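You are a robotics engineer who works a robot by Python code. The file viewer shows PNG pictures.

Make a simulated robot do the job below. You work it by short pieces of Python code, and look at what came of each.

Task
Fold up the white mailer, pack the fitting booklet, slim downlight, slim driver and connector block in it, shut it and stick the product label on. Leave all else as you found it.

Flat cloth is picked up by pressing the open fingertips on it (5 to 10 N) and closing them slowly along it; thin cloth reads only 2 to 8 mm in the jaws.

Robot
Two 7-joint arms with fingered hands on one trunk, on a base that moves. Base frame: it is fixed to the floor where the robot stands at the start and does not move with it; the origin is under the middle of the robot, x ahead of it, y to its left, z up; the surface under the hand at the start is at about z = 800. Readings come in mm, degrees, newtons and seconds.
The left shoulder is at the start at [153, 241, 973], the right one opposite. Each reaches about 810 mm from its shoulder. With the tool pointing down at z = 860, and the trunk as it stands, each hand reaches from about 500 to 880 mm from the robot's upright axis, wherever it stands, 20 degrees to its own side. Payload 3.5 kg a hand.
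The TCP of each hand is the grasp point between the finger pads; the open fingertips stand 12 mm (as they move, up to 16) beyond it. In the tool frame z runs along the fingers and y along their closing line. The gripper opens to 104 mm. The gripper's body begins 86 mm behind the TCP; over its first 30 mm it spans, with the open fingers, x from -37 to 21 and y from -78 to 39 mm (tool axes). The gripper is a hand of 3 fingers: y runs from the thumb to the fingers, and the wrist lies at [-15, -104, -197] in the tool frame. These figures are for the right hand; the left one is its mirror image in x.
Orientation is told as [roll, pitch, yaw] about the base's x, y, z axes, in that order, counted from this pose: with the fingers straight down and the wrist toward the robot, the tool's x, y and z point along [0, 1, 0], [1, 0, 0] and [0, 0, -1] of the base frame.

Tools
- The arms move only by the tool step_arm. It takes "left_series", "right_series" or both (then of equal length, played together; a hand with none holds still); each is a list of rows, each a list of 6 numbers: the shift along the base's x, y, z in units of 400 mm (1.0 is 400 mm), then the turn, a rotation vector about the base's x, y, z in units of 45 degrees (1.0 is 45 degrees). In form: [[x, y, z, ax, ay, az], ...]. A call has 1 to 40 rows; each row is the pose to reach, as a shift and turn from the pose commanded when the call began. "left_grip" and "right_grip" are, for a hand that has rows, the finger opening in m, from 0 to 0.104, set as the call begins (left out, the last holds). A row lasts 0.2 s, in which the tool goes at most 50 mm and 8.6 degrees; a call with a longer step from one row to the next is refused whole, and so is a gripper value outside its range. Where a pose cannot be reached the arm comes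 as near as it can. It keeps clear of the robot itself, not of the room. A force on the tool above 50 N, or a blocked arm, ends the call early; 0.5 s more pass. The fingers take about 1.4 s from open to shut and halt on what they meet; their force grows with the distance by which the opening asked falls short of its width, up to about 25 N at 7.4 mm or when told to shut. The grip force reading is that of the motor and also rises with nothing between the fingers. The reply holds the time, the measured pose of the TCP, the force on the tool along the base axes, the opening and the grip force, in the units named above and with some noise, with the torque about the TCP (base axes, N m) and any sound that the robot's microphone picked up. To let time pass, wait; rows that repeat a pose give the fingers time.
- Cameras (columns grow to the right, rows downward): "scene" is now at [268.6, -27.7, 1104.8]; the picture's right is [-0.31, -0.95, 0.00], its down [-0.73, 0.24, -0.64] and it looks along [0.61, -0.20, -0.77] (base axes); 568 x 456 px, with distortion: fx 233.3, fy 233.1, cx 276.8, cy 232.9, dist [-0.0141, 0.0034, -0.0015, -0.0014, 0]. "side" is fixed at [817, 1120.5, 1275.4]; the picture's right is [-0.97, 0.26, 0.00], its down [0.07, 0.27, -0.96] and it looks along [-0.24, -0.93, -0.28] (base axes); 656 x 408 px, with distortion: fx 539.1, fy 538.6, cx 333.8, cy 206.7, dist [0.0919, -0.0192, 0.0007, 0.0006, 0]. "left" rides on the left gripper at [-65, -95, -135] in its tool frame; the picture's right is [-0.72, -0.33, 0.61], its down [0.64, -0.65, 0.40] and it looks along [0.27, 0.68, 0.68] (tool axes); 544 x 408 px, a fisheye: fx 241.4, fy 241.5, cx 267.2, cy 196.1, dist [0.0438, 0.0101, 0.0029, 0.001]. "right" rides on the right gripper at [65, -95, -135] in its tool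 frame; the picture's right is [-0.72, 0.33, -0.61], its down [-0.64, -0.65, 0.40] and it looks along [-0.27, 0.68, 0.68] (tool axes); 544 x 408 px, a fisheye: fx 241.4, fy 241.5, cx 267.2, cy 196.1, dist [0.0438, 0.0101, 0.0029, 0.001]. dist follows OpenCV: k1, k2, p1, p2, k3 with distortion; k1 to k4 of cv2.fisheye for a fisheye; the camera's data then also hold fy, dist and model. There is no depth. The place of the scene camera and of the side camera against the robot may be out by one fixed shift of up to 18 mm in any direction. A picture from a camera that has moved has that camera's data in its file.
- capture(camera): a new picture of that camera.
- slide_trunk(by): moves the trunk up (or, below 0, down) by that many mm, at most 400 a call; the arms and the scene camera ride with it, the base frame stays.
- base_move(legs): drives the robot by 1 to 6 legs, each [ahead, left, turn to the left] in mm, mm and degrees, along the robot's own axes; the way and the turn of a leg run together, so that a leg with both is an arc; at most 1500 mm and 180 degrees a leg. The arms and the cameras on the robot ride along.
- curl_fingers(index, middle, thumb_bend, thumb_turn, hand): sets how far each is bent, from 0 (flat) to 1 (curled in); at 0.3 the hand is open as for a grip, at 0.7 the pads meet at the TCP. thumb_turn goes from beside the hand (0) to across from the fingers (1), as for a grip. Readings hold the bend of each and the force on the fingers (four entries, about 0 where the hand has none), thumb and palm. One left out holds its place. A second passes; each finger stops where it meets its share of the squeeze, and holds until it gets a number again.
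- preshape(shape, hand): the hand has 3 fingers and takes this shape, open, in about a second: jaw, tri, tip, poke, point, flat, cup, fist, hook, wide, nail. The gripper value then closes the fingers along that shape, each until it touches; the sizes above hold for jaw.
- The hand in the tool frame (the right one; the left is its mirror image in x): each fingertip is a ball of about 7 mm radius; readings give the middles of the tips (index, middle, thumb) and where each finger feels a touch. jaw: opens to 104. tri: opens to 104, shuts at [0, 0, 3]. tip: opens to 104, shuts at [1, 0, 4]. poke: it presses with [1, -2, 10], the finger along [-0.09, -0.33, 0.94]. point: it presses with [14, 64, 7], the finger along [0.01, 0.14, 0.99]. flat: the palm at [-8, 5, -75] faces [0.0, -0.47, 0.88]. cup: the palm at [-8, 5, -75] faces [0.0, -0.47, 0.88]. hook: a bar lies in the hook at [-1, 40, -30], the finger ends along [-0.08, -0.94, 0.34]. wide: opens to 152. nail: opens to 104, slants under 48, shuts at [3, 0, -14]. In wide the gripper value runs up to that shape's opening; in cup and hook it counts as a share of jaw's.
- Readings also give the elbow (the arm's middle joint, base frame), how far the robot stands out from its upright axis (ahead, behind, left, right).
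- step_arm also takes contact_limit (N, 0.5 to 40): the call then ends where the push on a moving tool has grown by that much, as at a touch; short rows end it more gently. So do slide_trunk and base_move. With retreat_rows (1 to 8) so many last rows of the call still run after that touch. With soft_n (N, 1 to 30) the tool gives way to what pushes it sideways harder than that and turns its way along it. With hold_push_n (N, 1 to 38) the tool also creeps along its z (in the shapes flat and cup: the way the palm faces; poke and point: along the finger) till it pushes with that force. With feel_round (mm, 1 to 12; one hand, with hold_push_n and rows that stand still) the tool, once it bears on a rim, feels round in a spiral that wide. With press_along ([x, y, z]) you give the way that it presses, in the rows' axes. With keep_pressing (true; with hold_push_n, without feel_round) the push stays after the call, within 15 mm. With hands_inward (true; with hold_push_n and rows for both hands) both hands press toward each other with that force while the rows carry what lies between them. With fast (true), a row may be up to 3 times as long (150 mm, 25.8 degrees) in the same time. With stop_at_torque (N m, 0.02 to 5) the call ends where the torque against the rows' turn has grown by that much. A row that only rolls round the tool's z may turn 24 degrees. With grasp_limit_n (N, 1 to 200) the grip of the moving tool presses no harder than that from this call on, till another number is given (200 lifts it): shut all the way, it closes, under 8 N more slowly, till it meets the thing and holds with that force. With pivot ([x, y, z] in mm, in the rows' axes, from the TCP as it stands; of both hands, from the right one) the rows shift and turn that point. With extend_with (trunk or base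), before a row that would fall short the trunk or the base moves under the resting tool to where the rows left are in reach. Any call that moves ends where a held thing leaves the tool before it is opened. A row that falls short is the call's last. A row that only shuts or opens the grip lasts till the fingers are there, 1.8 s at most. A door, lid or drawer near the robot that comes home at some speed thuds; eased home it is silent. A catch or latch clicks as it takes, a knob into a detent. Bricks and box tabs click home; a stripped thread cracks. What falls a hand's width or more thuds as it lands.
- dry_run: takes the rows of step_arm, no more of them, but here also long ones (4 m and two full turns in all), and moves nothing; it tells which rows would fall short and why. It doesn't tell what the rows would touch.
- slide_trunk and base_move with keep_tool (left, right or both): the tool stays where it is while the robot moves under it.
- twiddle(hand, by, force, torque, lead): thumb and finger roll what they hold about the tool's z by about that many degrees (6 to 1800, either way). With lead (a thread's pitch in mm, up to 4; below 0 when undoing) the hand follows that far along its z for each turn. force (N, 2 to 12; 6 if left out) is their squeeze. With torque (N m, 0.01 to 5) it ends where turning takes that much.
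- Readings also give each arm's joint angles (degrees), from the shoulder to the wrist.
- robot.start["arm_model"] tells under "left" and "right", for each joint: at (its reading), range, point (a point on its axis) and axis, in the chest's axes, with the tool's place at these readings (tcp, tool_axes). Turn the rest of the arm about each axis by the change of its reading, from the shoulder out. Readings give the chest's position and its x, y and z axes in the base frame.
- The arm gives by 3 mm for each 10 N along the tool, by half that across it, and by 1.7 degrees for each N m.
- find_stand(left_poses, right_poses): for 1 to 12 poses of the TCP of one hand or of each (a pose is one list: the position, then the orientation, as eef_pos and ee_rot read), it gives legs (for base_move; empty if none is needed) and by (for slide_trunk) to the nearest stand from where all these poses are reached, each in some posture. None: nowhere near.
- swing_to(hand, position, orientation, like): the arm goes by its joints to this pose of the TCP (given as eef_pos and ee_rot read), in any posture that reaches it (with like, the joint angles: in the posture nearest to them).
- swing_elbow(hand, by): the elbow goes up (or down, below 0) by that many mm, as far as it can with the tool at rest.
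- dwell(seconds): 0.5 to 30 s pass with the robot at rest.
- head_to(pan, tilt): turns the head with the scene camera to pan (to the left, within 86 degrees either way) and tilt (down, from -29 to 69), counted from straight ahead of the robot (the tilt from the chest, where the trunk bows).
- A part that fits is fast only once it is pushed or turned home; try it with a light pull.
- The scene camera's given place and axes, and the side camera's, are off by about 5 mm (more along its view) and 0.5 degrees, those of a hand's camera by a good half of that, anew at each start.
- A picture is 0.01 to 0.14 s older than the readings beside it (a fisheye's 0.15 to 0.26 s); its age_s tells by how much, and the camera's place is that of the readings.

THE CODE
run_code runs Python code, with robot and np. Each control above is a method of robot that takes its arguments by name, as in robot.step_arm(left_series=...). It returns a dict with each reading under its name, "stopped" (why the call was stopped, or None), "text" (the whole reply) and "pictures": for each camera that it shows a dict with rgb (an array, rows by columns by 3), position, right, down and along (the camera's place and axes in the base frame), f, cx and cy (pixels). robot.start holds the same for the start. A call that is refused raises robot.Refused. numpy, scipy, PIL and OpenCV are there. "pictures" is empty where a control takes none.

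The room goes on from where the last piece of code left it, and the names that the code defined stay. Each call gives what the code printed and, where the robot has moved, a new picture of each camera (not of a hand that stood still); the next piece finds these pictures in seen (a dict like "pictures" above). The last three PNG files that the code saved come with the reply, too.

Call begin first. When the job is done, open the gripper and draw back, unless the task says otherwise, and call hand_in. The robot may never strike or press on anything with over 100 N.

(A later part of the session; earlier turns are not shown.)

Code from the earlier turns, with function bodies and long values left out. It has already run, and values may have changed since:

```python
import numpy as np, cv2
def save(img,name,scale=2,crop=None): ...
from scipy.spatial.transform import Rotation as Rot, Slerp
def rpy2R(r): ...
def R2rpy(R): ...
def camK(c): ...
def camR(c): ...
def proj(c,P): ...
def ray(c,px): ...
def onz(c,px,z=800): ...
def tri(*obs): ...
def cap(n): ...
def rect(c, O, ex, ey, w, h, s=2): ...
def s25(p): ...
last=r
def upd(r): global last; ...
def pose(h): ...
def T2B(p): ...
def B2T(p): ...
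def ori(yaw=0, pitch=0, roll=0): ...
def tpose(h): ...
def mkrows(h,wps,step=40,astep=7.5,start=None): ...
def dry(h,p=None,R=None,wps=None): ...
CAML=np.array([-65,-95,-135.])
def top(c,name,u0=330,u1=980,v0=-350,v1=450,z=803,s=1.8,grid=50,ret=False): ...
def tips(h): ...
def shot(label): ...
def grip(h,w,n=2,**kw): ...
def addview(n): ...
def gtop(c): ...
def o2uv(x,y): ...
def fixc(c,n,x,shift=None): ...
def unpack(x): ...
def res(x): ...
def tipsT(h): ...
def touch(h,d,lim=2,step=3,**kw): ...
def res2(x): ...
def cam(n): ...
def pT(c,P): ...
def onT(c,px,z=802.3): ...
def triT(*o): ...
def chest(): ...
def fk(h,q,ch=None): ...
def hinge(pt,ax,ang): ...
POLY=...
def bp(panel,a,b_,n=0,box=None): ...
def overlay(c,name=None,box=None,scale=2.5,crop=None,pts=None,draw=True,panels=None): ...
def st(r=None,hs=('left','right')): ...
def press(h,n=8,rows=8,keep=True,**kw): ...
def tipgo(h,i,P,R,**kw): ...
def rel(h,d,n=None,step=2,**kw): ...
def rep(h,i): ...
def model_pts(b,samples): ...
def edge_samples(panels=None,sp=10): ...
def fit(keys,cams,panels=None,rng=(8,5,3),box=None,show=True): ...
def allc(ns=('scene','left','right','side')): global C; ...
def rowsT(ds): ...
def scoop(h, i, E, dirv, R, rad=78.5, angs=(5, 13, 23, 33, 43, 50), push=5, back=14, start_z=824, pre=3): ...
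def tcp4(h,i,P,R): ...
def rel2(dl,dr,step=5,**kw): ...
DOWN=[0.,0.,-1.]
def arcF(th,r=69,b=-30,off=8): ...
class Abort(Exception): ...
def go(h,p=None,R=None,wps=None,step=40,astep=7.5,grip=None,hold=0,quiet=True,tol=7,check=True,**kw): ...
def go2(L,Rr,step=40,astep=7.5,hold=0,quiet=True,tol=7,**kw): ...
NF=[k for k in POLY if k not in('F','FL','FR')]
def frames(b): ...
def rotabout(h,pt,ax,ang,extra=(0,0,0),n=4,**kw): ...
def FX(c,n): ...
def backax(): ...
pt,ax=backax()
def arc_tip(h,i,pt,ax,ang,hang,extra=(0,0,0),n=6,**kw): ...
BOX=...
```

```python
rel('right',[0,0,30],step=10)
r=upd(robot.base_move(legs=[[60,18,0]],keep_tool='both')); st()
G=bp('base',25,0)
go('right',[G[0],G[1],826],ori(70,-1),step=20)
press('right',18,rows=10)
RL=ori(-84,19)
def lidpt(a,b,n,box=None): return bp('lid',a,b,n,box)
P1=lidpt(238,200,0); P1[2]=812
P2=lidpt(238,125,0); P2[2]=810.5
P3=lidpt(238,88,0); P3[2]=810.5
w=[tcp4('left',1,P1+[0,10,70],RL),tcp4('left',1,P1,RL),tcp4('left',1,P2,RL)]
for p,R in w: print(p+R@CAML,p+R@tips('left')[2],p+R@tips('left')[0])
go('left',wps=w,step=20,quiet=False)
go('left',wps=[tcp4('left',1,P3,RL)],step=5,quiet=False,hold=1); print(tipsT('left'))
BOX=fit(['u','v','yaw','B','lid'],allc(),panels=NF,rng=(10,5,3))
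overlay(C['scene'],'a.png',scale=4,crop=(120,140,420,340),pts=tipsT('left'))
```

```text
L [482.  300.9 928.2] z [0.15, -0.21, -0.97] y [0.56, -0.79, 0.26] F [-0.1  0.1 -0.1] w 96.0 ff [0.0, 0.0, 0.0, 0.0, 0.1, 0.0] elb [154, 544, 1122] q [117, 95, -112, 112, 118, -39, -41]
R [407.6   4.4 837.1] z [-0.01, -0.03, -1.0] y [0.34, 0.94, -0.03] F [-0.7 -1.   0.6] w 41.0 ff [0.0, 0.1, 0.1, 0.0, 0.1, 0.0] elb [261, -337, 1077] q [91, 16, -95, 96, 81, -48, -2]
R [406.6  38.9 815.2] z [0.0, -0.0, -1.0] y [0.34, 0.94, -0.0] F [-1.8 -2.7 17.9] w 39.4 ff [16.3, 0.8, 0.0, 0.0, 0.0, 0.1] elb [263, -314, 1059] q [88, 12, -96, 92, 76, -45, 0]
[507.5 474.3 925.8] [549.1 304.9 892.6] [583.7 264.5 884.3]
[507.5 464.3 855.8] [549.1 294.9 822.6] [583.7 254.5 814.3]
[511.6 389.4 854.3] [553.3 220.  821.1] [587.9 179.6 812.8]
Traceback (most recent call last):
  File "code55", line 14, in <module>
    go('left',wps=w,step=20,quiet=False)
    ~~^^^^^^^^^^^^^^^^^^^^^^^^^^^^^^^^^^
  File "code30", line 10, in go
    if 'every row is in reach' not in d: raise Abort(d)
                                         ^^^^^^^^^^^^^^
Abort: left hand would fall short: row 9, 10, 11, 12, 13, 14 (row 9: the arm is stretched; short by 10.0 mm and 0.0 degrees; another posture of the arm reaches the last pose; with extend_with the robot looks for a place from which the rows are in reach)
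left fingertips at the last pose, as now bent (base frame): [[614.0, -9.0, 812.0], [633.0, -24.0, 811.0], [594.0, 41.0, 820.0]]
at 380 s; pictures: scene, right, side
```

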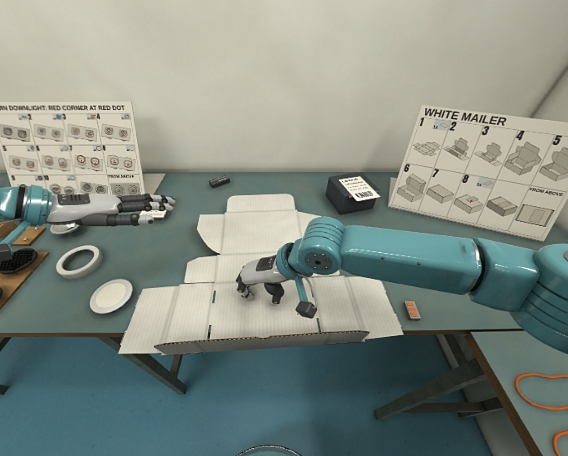

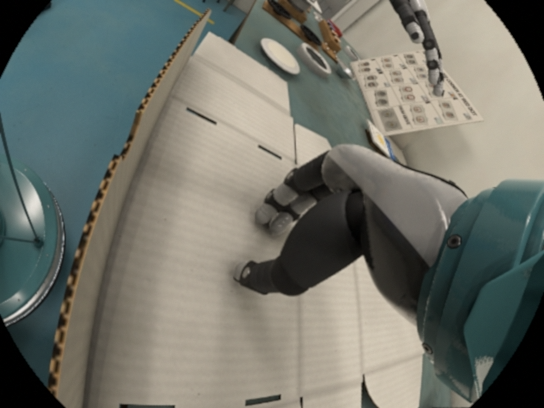

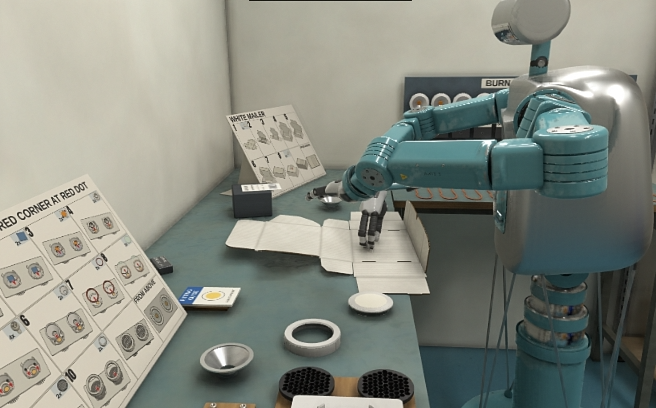

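```python
P1=lidpt(236,190,0); P1[2]=813
w=[tcp4('left',1,P1+[0,10,70],ori(-66,17)),tcp4('left',1,P1,ori(-68,18)),tcp4('left',1,P2,ori(-78,19))]
go('left',wps=w,step=20,quiet=False)
go('left',wps=[tcp4('left',1,P3,ori(-82,19))],step=5,quiet=False,hold=1); print(tipsT('left'))
BOX=fit(['u','v','yaw','B','lid'],allc(),panels=NF,rng=(10,5,3))
overlay(C['scene'],'a.png',scale=4,crop=(120,160,420,360),pts=tipsT('left'))
```

```text
L [582.  262.9 757.4] z [0.07, -0.32, -0.94] y [0.2, -0.92, 0.33] F [-0.9 -0.3 -0.2] w 96.0 ff [0.1, 0.0, 0.0, 0.0, 0.0, 0.0] elb [306, 429, 1018] q [67, 52, -75, 49, 145, -62, -99]
L [587. 223. 757.] z [0.05, -0.32, -0.95] y [0.13, -0.94, 0.32] F [ 0.3 -0.5 -0.3] w 96.0 ff [0.3, 0.0, 0.1, 0.1, 0.0, 0.0] elb [321, 406, 1018] q [69, 46, -75, 46, 142, -63, -99]
[[587.5 139.2 811.9]
 [610.4 131.7 809.7]
 [552.5 178.7 819.5]]
{'u': 380.6, 'v': 33.9, 'yaw': 3.0, 'B': 12.8, 'lid': -2.6} n [119, 37, 51] med 0.48
at 386 s; pictures: scene, right, left, side, a.png
```

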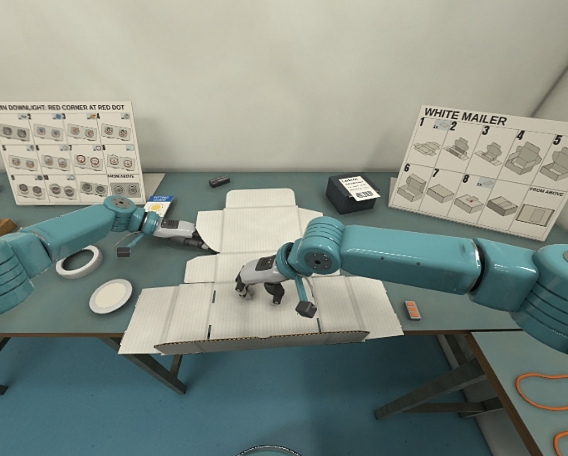

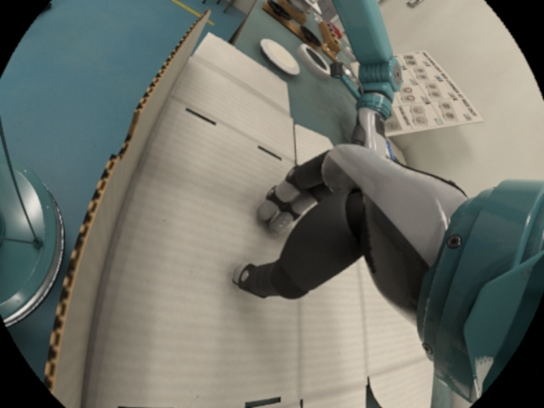

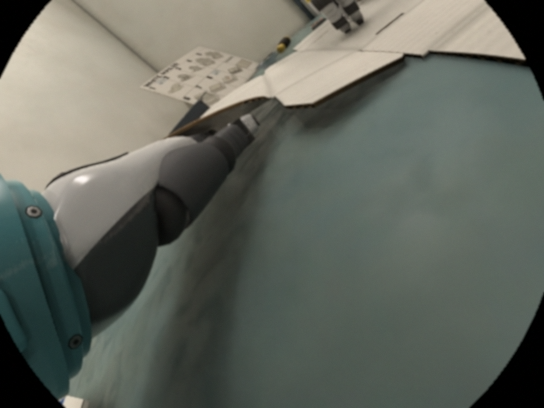

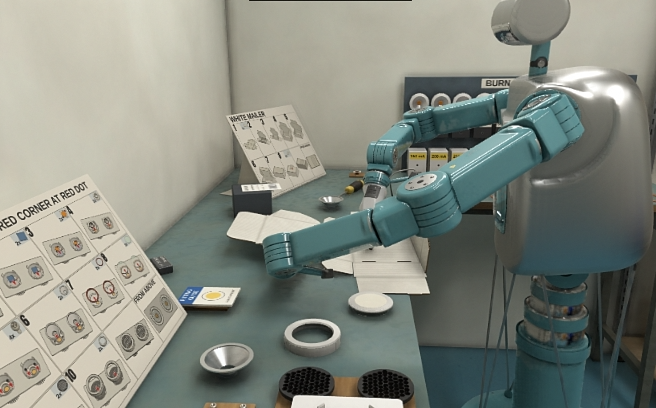

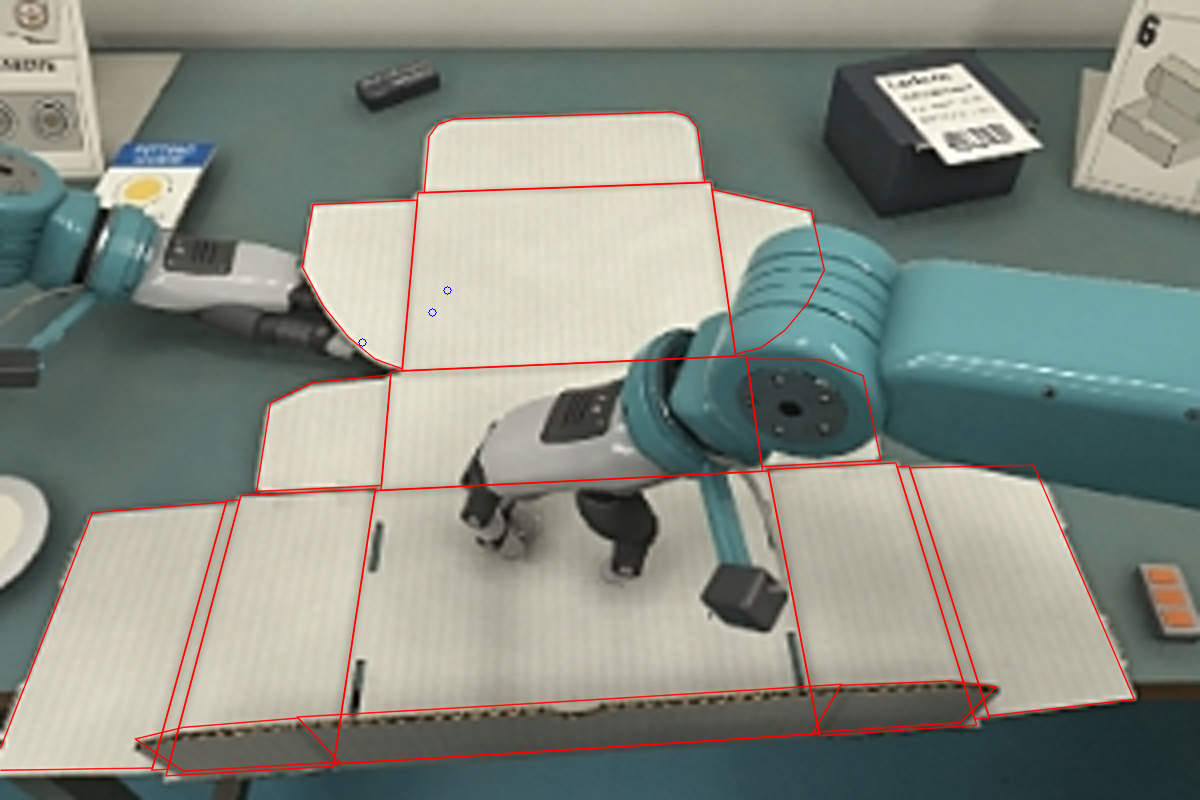

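```python
pt,ax=backax()
def lidhand(th,r=152,b=75,n=-12,yaw=-86,pitch=30,roll=None,i=1):
    P=bp('B',77+r,b,n,dict(BOX,B=th)); R=hinge(pt,ax,th if roll is None else roll)[:3,:3]@ori(yaw,pitch)
    return tcp4('left',i,P,R)
print(tipsT('left')[1],bp('B',77+152,88,-24,dict(BOX,B=12)))
w=[lidhand(20,b=82,n=-20,yaw=-84,pitch=23,roll=12),lidhand(30,b=78,n=-15,pitch=27,roll=25),lidhand(42,roll=38)]
w2=[lidhand(55,roll=50),lidhand(68,roll=62),lidhand(80,roll=72)]
print(dry('left',wps=w+w2)['text'])
go('left',wps=w,step=12,astep=4,quiet=False,hold=2)
BOX=fit(['B','lid'],allc(),panels=['B','BL','BR','lid','tuck','DR'],rng=(14,8,5,3),box=dict(BOX,B=40,lid=4))
overlay(C['scene'],'a.png',scale=4,crop=(120,120,420,360),pts=tipsT('left'))
```

```text
[610.4 131.7 809.7] [606.3 134.  809.4]
every row is in reach
left fingertips at the last pose, as now bent (base frame): [[500.0, -29.0, 929.0], [503.0, -41.0, 950.0], [503.0, 16.0, 900.0]]
L [602.6 203.1 830.7] z [0.56, -0.47, -0.68] y [-0.25, -0.88, 0.4] F [ 2.1  1.9 -1.7] w 96.0 ff [2.7, 0.1, 0.1, 0.0, 0.1, 0.0] elb [265, 454, 999] q [50, 56, -48, 71, 143, -51, -130]
{'B': 42.4, 'lid': 5.3} n [29, 5, 11] med 0.51
at 389 s; pictures: scene, right, left, side, a.png
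```

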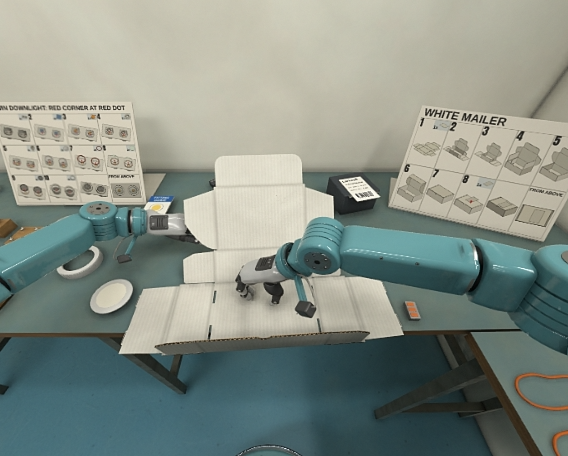

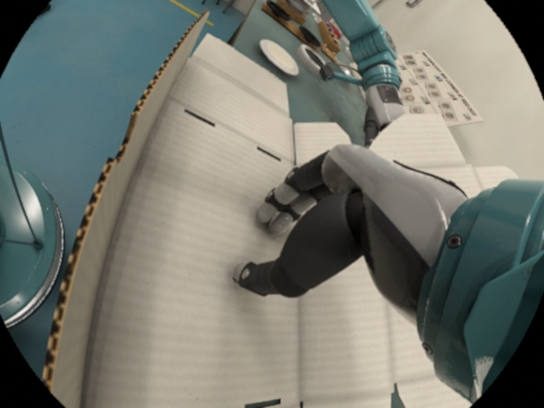

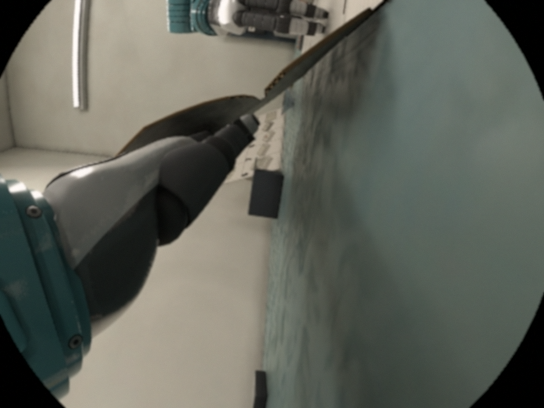

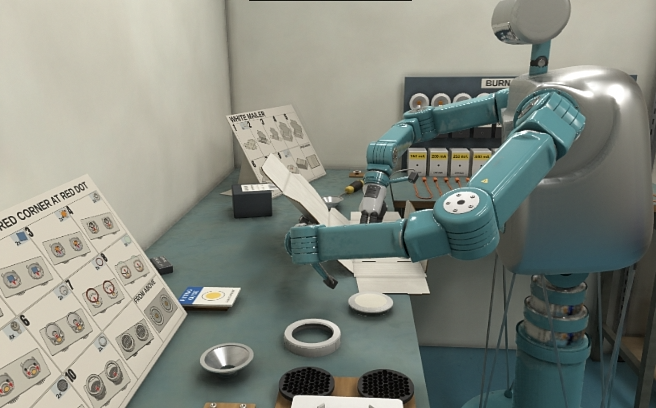

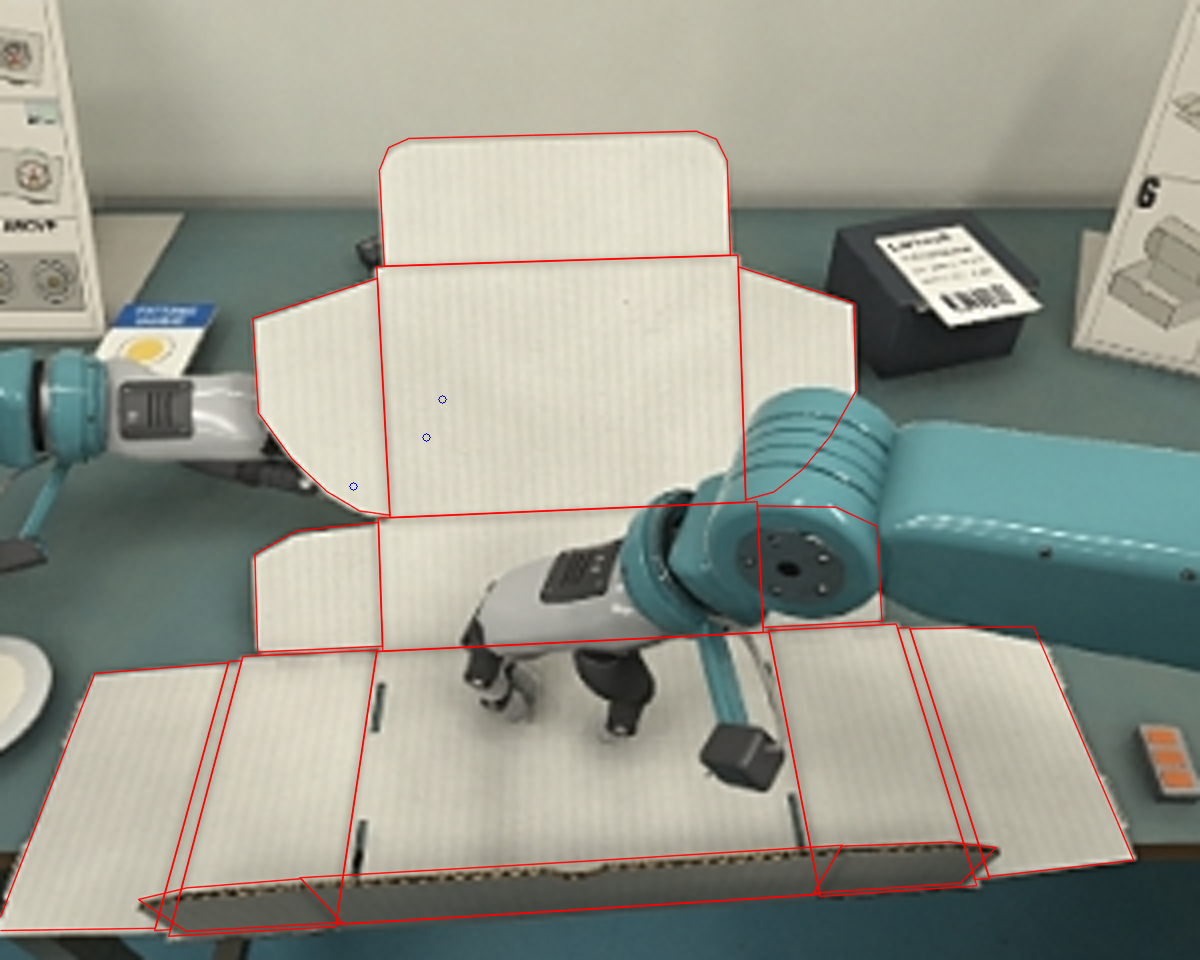

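```python
go('left',wps=w2+[lidhand(88,roll=78)],step=12,astep=4,quiet=False,hold=2)
b=fit(['u','v','yaw','B'],allc(),rng=(14,8,5,3),box=dict(BOX,B=88,lid=4))
overlay(C['scene'],'a.png',scale=3,crop=(100,60,440,370),pts=tipsT('left'),box=b)
go('left',wps=[lidhand(75,roll=65),lidhand(60,roll=50),lidhand(40,roll=38),lidhand(35,roll=30,b=130,n=-25),lidhand(35,roll=20,b=200,n=-25,yaw=-76)],step=20,astep=6,quiet=False)
BOX=fit(['B','lid'],allc(),panels=['B','BL','BR','lid','tuck','DR'],rng=(14,8,5,3),box=dict(b,B=52,lid=-2))
overlay(C['side'],'b.png',scale=4,crop=(200,100,500,320))
```

```text
L [532.3 198.8 929.1] z [0.88, -0.45, -0.17] y [-0.44, -0.89, 0.12] F [ 2.2 -1.  -0.8] w 0.0 ff [0.0, 1.1, 0.0, 0.0, 0.0, 0.0] elb [153, 491, 957] q [6, 56, -1, 108, 133, -37, -156]
{'u': 381.7, 'v': 33.0, 'yaw': 3.0, 'B': 88.5} n [87, 1, 52, 19] med 0.54
L [582.3 322.2 792.3] z [0.41, -0.48, -0.78] y [0.02, -0.85, 0.53] F [-0.5 -0.9 -0.5] w 0.0 ff [0.0, 0.0, 0.1, 0.0, 0.0, 0.0] elb [254, 449, 975] q [40, 52, -25, 49, 134, -73, -120]
{'B': 59.2, 'lid': -14.9} n [27, 7, 15] med 0.58
at 396 s; pictures: scene, left, side, a.png, b.png
```

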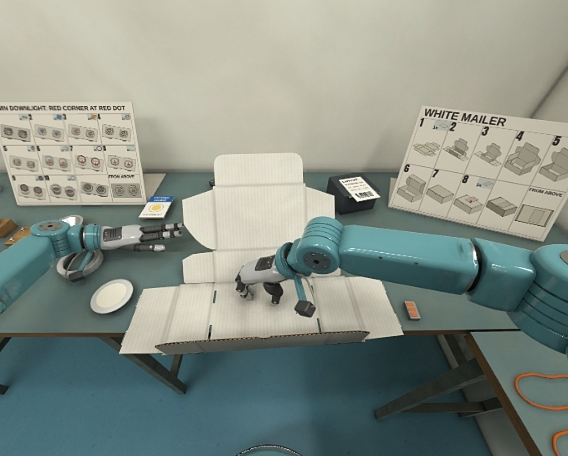

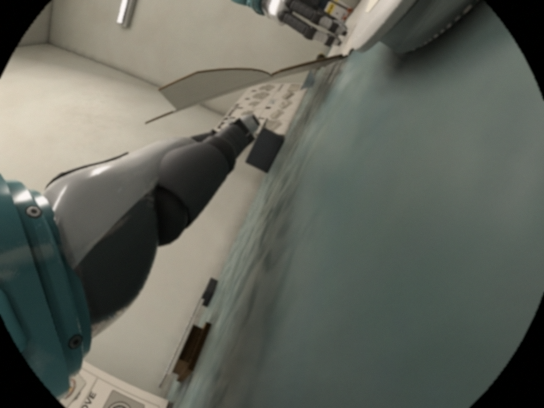

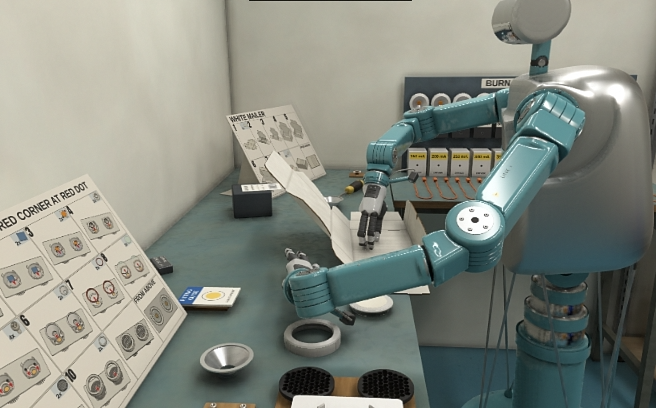

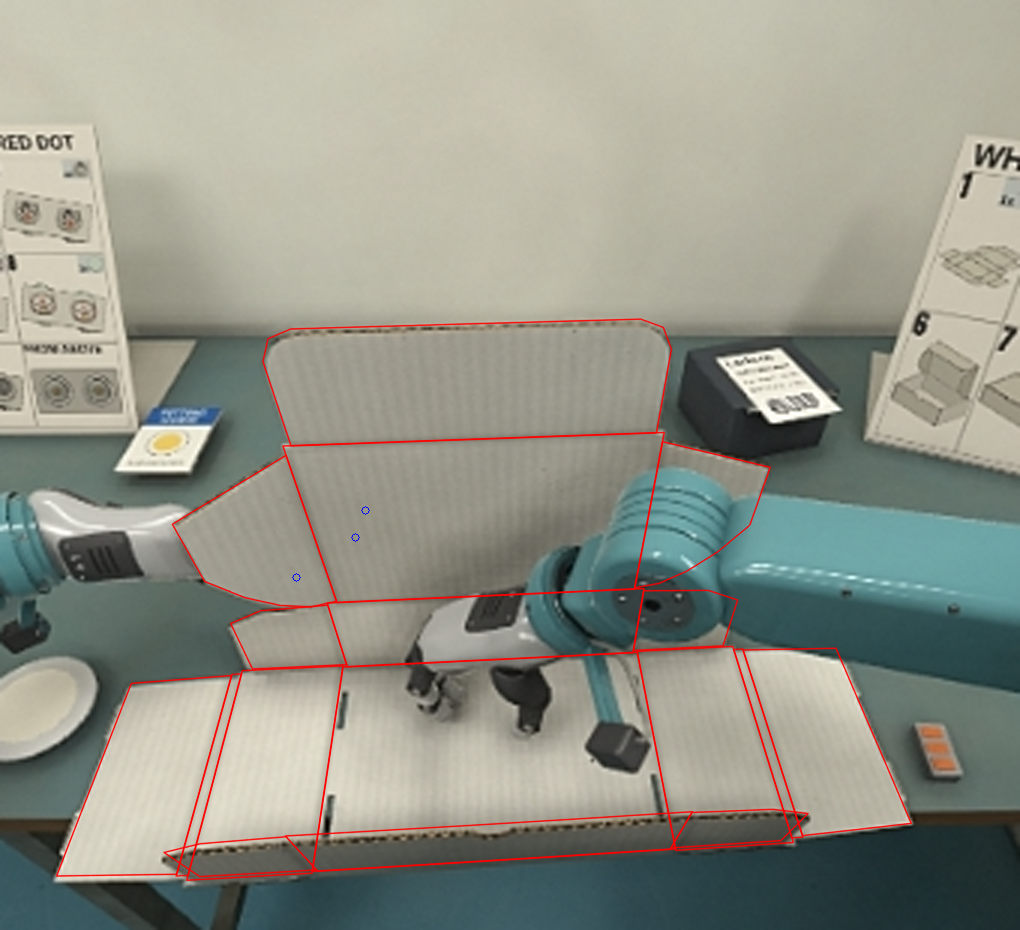

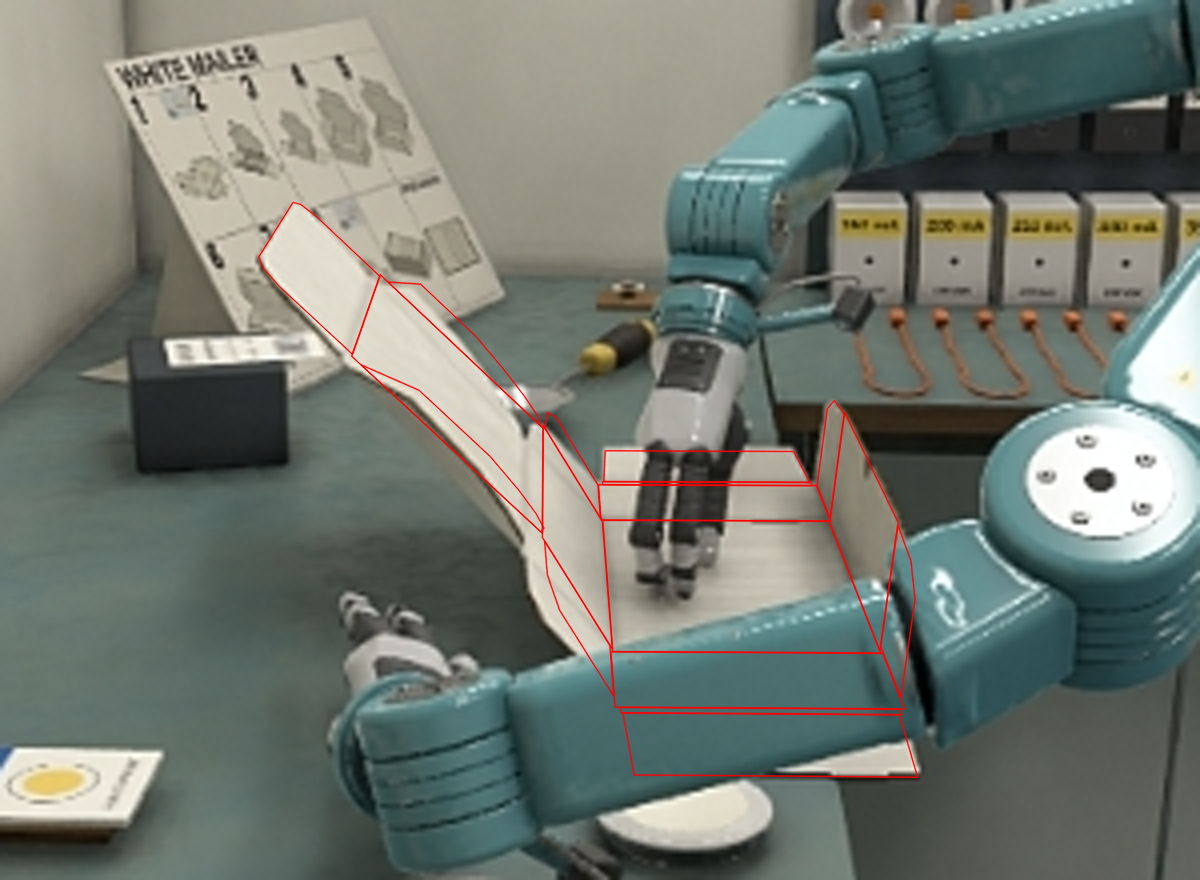

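```python
p,R=tpose('left'); go('left',p+[0,0,70],R,step=25)
go('left',[500,330,900],ori(-70,15))
OBST={'ring':('c',505,505,52,828),'down':('c',412,370,45,818),'refl':('c',533,-303,42,830),'refl2':('c',635,612,42,830),'conn':('c',378,-285,24,815),'book':('c',725,383,68,822),'driver':('c',878,205,40,822),
      'disp':('b',765,-243,15.5,70,64,882),'screw':('b',490,-470,-68+90,20,110,830),'grille':('b',450,660,0,110,55,830)}
def spheres(h,p,R):
    m=1 if h=='right' else -1
    L=[('cam',[69,-105,-145],24),('strut',[35,-90,-150],12),('ring',[-15,-71,-153],41),('wrist',[-15,-104,-197],56),('palm',[-8,-28,-118],29),('palm2',[-4,10,-90],25)]
    return [(n,p+R@(np.array(c,float)*[m,1,1]),r) for n,c,r in L]
def d_obst(P):
    out={'table':(P[2]-800 if P[0]>333 else np.hypot(333-P[0],max(P[2]-800,0))),'wall':952-P[0]}
    for k,o in OBST.items():
        if o[0]=='c': dh=max(np.hypot(P[0]-o[1],P[1]-o[2])-o[3],0); dv=max(P[2]-o[4],0)
        else:
            a=np.radians(o[3]); q=np.array([P[0]-o[1],P[1]-o[2]]); x=abs(q@[np.cos(a),np.sin(a)]); y=abs(q@[-np.sin(a),np.cos(a)])
            dh=np.hypot(max(x-o[4],0),max(y-o[5],0)); dv=max(P[2]-o[6],0)
        out[k]=np.hypot(dh,dv)
    # the two instruction boards (leaning planes)
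    for k,A,Bv,n in (('boardR',(744,-363),(577,-773),(0.926,-0.377)),('boardL',(750,425),(750,860),(1,0))):
        A=np.array(A,float); e=np.array(Bv,float)-A; L=np.linalg.norm(e); e/=L; n=np.array(n,float); q=P[:2]-A
        s=q@e; f=q@n; hz=P[2]-800; t=np.clip(f*0.42+hz*0.907,0,300)
        out[k]=np.linalg.norm([s-np.clip(s,0,L),f-t*0.42,hz-t*0.907])
    return out
def d_box(P,b):
    f=frames(b); out={}
    for k,poly in POLY.items():
        q=np.linalg.solve(f[k],np.r_[P,1])[:3]; d=cv2.pointPolygonTest(np.array(poly,np.float32),(float(q[0]),float(q[1])),True)
        out[k]=np.hypot(max(-d,0),q[2])
    return out
def clear(h,wps,box=None,show=True,start=None):
    pp,RR=start or tpose(h); worst={}
    for p,R in wps:
        p=pp if p is None else np.array(p,float); R=RR if R is None else R; dr=Rot.from_matrix(R@RR.T).as_rotvec()
        n=max(1,int(max(np.linalg.norm(p-pp)/15,np.degrees(np.linalg.norm(dr))/5)))
        for i in range(1,n+1):
            for nm,c,r in spheres(h,pp+(p-pp)*i/n,Rot.from_rotvec(dr*i/n).as_matrix()@RR):
                D=d_obst(c)
                if box is not None: D.update({'box.'+k:v for k,v in d_box(c,box).items()})
                for k,v in D.items():
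                    if v-r<worst.get((nm,k),1e9): worst[(nm,k)]=v-r
        pp,RR=p,R
    ws=sorted(worst.items(),key=lambda x:x[1])[:3]
    if show: print('clearance',h,[(a,b,round(v)) for (a,b),v in ws])
    return ws
_go=go
def go(h,p=None,R=None,wps=None,minc=6,box=None,**kw):
    wps=wps or [(p,R)]
    ws=clear(h,wps,box=box,show=False)
    if ws[0][1]<minc: raise Abort('clearance %s'%[(a,b,round(v)) for (a,b),v in ws])
    return _go(h,wps=wps,**kw)
BOX=fit(['B','lid','DL'],allc(),panels=['B','BL','BR','lid','tuck','DR','DL'],rng=(10,5,3),box=dict(BOX,B=50,lid=-3))
overlay(C['left'],'a.png',scale=2)
top(C['scene'],'b.png',u0=200,u1=800,v0=-350,v1=700,s=1.3)
```

```text
{'B': 46.0, 'lid': 6.9, 'DL': 32.3} n [46, 2, 6, 6] med 0.94
at 399 s; pictures: scene, right, left, side, a.png, b.png
```

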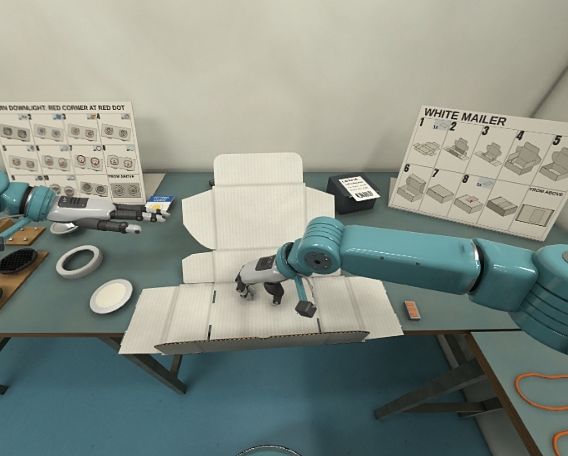

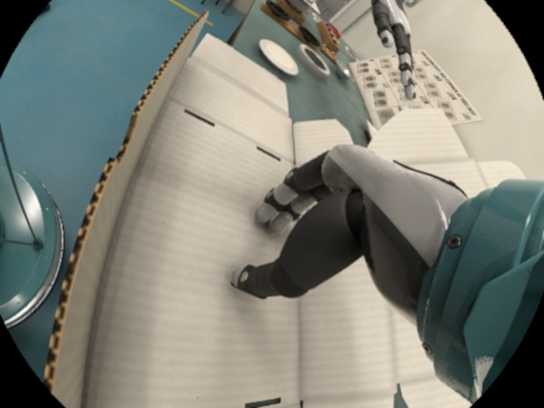

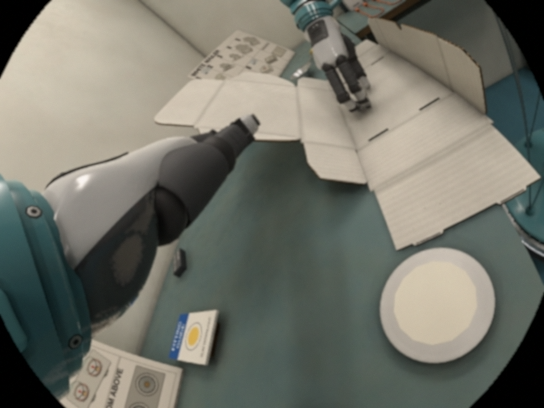

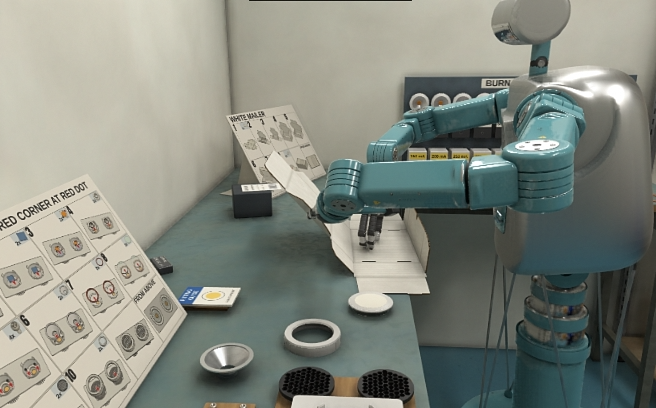

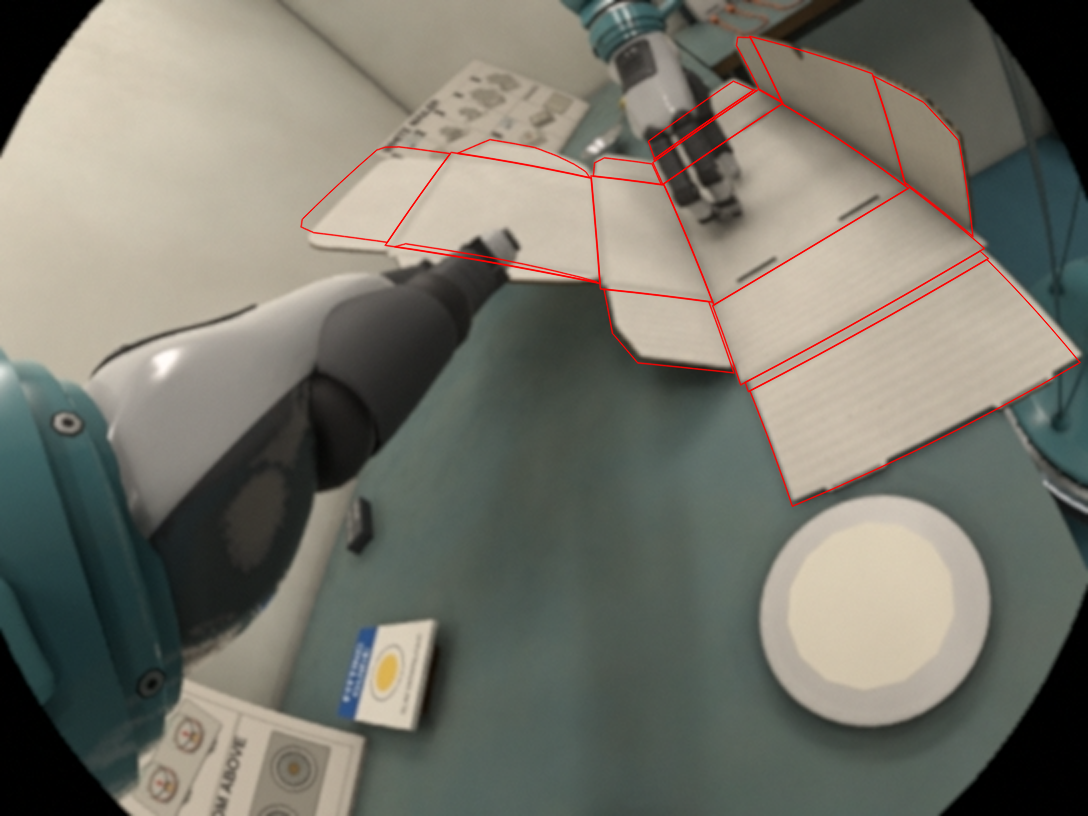

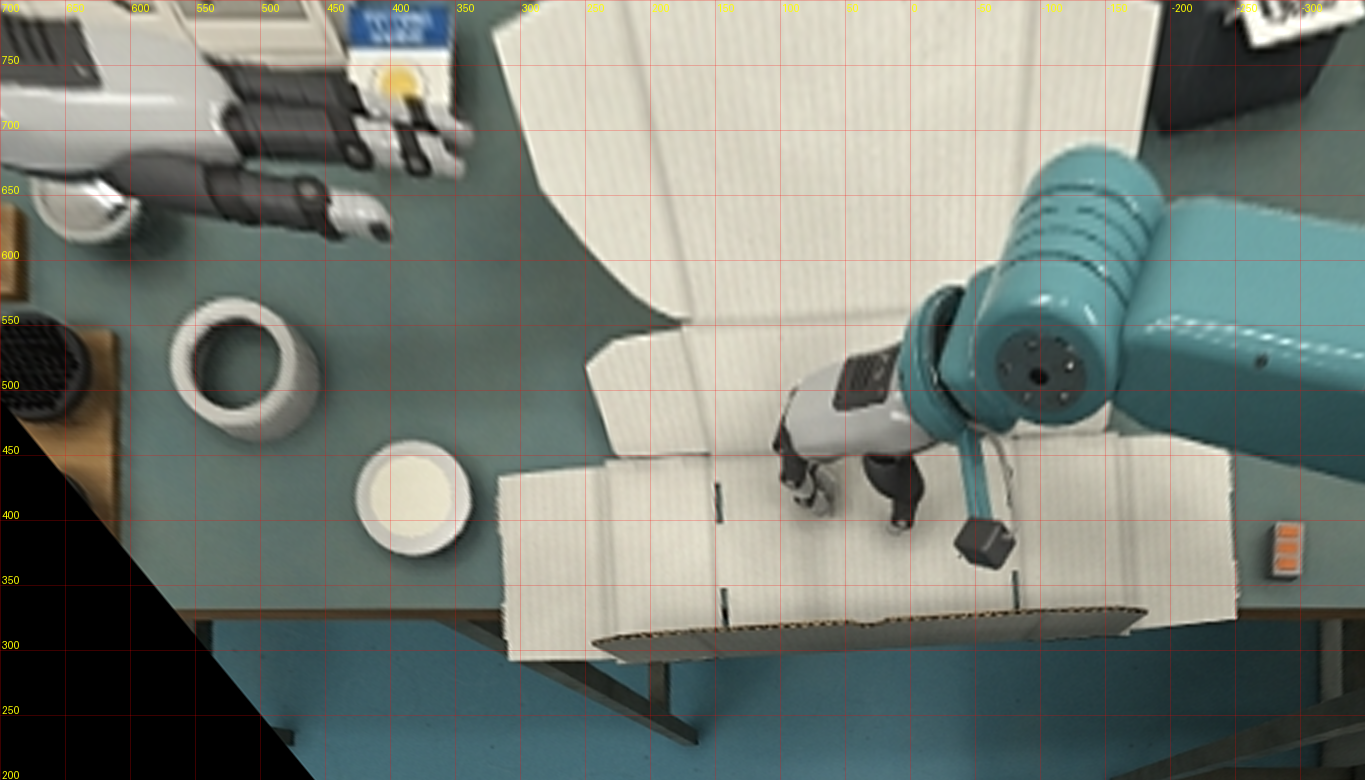

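```python
BOX.update(B=50,lid=-2,DL=23)
rel('right',[0,0,30],step=10)
go('right',[385,-150,900],ori(85,10),box=BOX)
upd(robot.preshape(shape='flat',hand='right')); upd(robot.dwell(seconds=0.5))
upd(robot.preshape(shape='wide',hand='left')); upd(robot.curl_fingers(index=0.03,middle=0.03,hand='left')); upd(robot.dwell(seconds=0.5)); print(tips('left'),tips('right'))
RR=ori(90,9,0)
G=bp('base',-10,-85); G[2]=810
w=[tcp4('right',1,G+[0,0,8],RR)]
clear('right',w,box=dict(BOX,B=130,lid=6),start=w[0])
print(w[0][0]+RR@tips('right')[2],w[0][0]+RR@tips('right')[0])
go('right',wps=[tcp4('right',1,G+[0,0,50],RR)]+w,box=BOX,step=20)
press('right',16,rows=12,press_along=DOWN); print(tipsT('right'),last['right_bend'])
```

```text
[[-11.   95.5 -21.4]
 [ 11.3 101.9 -15.5]
 [ -0.5 -84.4 -15.1]] [[ 11.9  96.2 -24.2]
 [-10.3 106.2 -19.3]
 [ 41.6  57.5 -46.9]]
clearance right [('palm2', 'box.DR', 10), ('palm', 'box.DR', 28), ('palm2', 'box.BR', 35)]
[ 324.2 -104.8  837.6] [353.9 -63.  821.3]
R [ 365.9 -146.   763.4] z [0.01, 0.21, -0.98] y [0.0, 0.98, 0.21] F [-0.1 -2.1 17.6] w 0.1 ff [5.9, 11.9, 0.0, 0.0, 0.0, 0.0] elb [153, -440, 1007] q [69, 42, -82, 91, 114, -52, -74]
[[354.1 -57.1 807.9]
 [378.  -45.2 807.8]
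 [323.9 -99.7 821.1]] [0.0, 0.0, 0.7, 0.0]
at 411 s; pictures: scene, right, left, side
```

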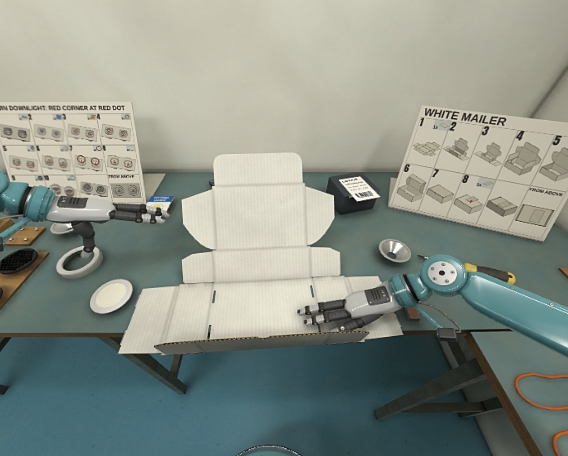

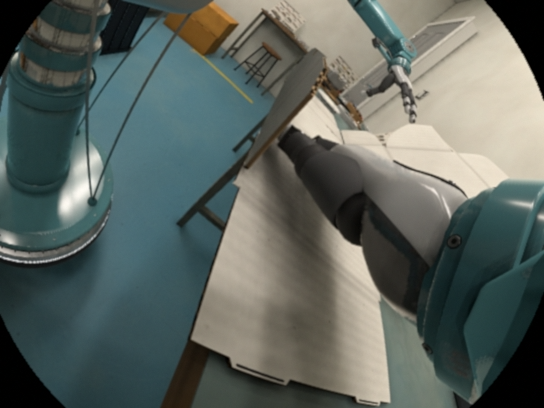

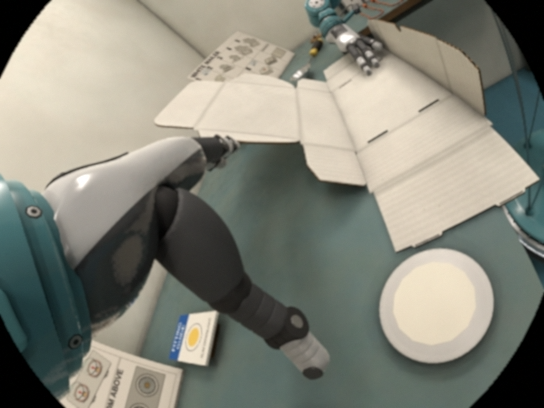

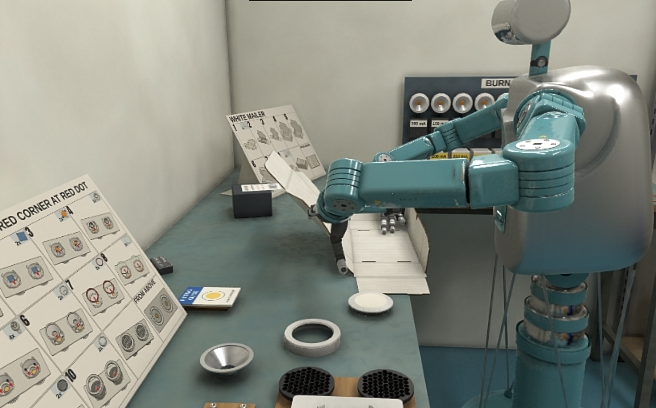

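```python
def lh(th,r=138,b=55,n=-10,yaw=-88,pitch=17):
    return tcp4('left',0,bp('B',77+r,b,n,dict(BOX,B=th)),ori(yaw,pitch))
w=[lh(40,b=210,n=-15,yaw=-76),lh(38,b=120,n=-15,yaw=-84),lh(40)]
w2=[lh(t) for t in (50,60,70,80,90,100,108)]
clear('left',w,box=BOX); clear('left',w2+[lh(118),lh(128)],start=w[-1])
print([ (p+R@tips('left')[2]).round() for p,R in w+[lh(128)]])
go('left',wps=w,step=25,quiet=False)
go('left',wps=w2,step=13,quiet=False,hold=2); st(hs=('right',))
b=fit(['u','v','yaw'],allc(),panels=['L','L2','L3','R','R2','R3','F','FL','FR'],box=dict(BOX,B=106,lid=4))
overlay(C['scene'],'a.png',scale=3,crop=(100,100,440,400),pts=tipsT('left'),box=b)
overlay(C['side'],'b.png',scale=4,crop=(200,100,500,320),box=b)
```

```text
clearance left [('palm2', 'box.DL', 10), ('palm', 'box.DL', 19), ('palm2', 'box.lid', 27)]
clearance left [('palm2', 'table', 116), ('cam', 'down', 124), ('palm', 'table', 128)]
[array([532., 421., 820.]), array([563., 333., 816.]), array([572., 268., 824.]), array([383., 258., 858.])]
L [575.9 182.3 828.8] z [0.01, -0.29, -0.96] y [0.03, -0.96, 0.29] F [ 1.4  1.  -0.4] w 163.8 ff [0.1, 0.1, 0.0, 0.0, 0.0, 0.0] elb [313, 401, 998] q [60, 44, -41, 62, 109, -75, -77]
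L [432.1 172.1 890.3] z [0.01, -0.29, -0.96] y [0.03, -0.96, 0.29] F [ 0.2 -0.4  0.7] w 163.1 ff [1.0, 0.0, 0.1, 0.0, 0.1, 0.0] elb [221, 504, 1041] q [41, 70, -35, 112, 115, -57, -55]
R [ 365.8 -145.9  765.2] z [0.01, 0.21, -0.98] y [0.0, 0.98, 0.21] F [ 0.8  2.6 16.7] w 95.9 ff [0.2, 16.5, 0.1, 0.0, 0.0, 0.0] elb [150, -439, 1005] q [69, 42, -82, 92, 113, -52, -73]
{'u': 382.0, 'v': 34.4, 'yaw': 3.5} n [43, 13, 14, 21] med 0.5
at 420 s; pictures: scene, right, left, side, a.png, b.png
```

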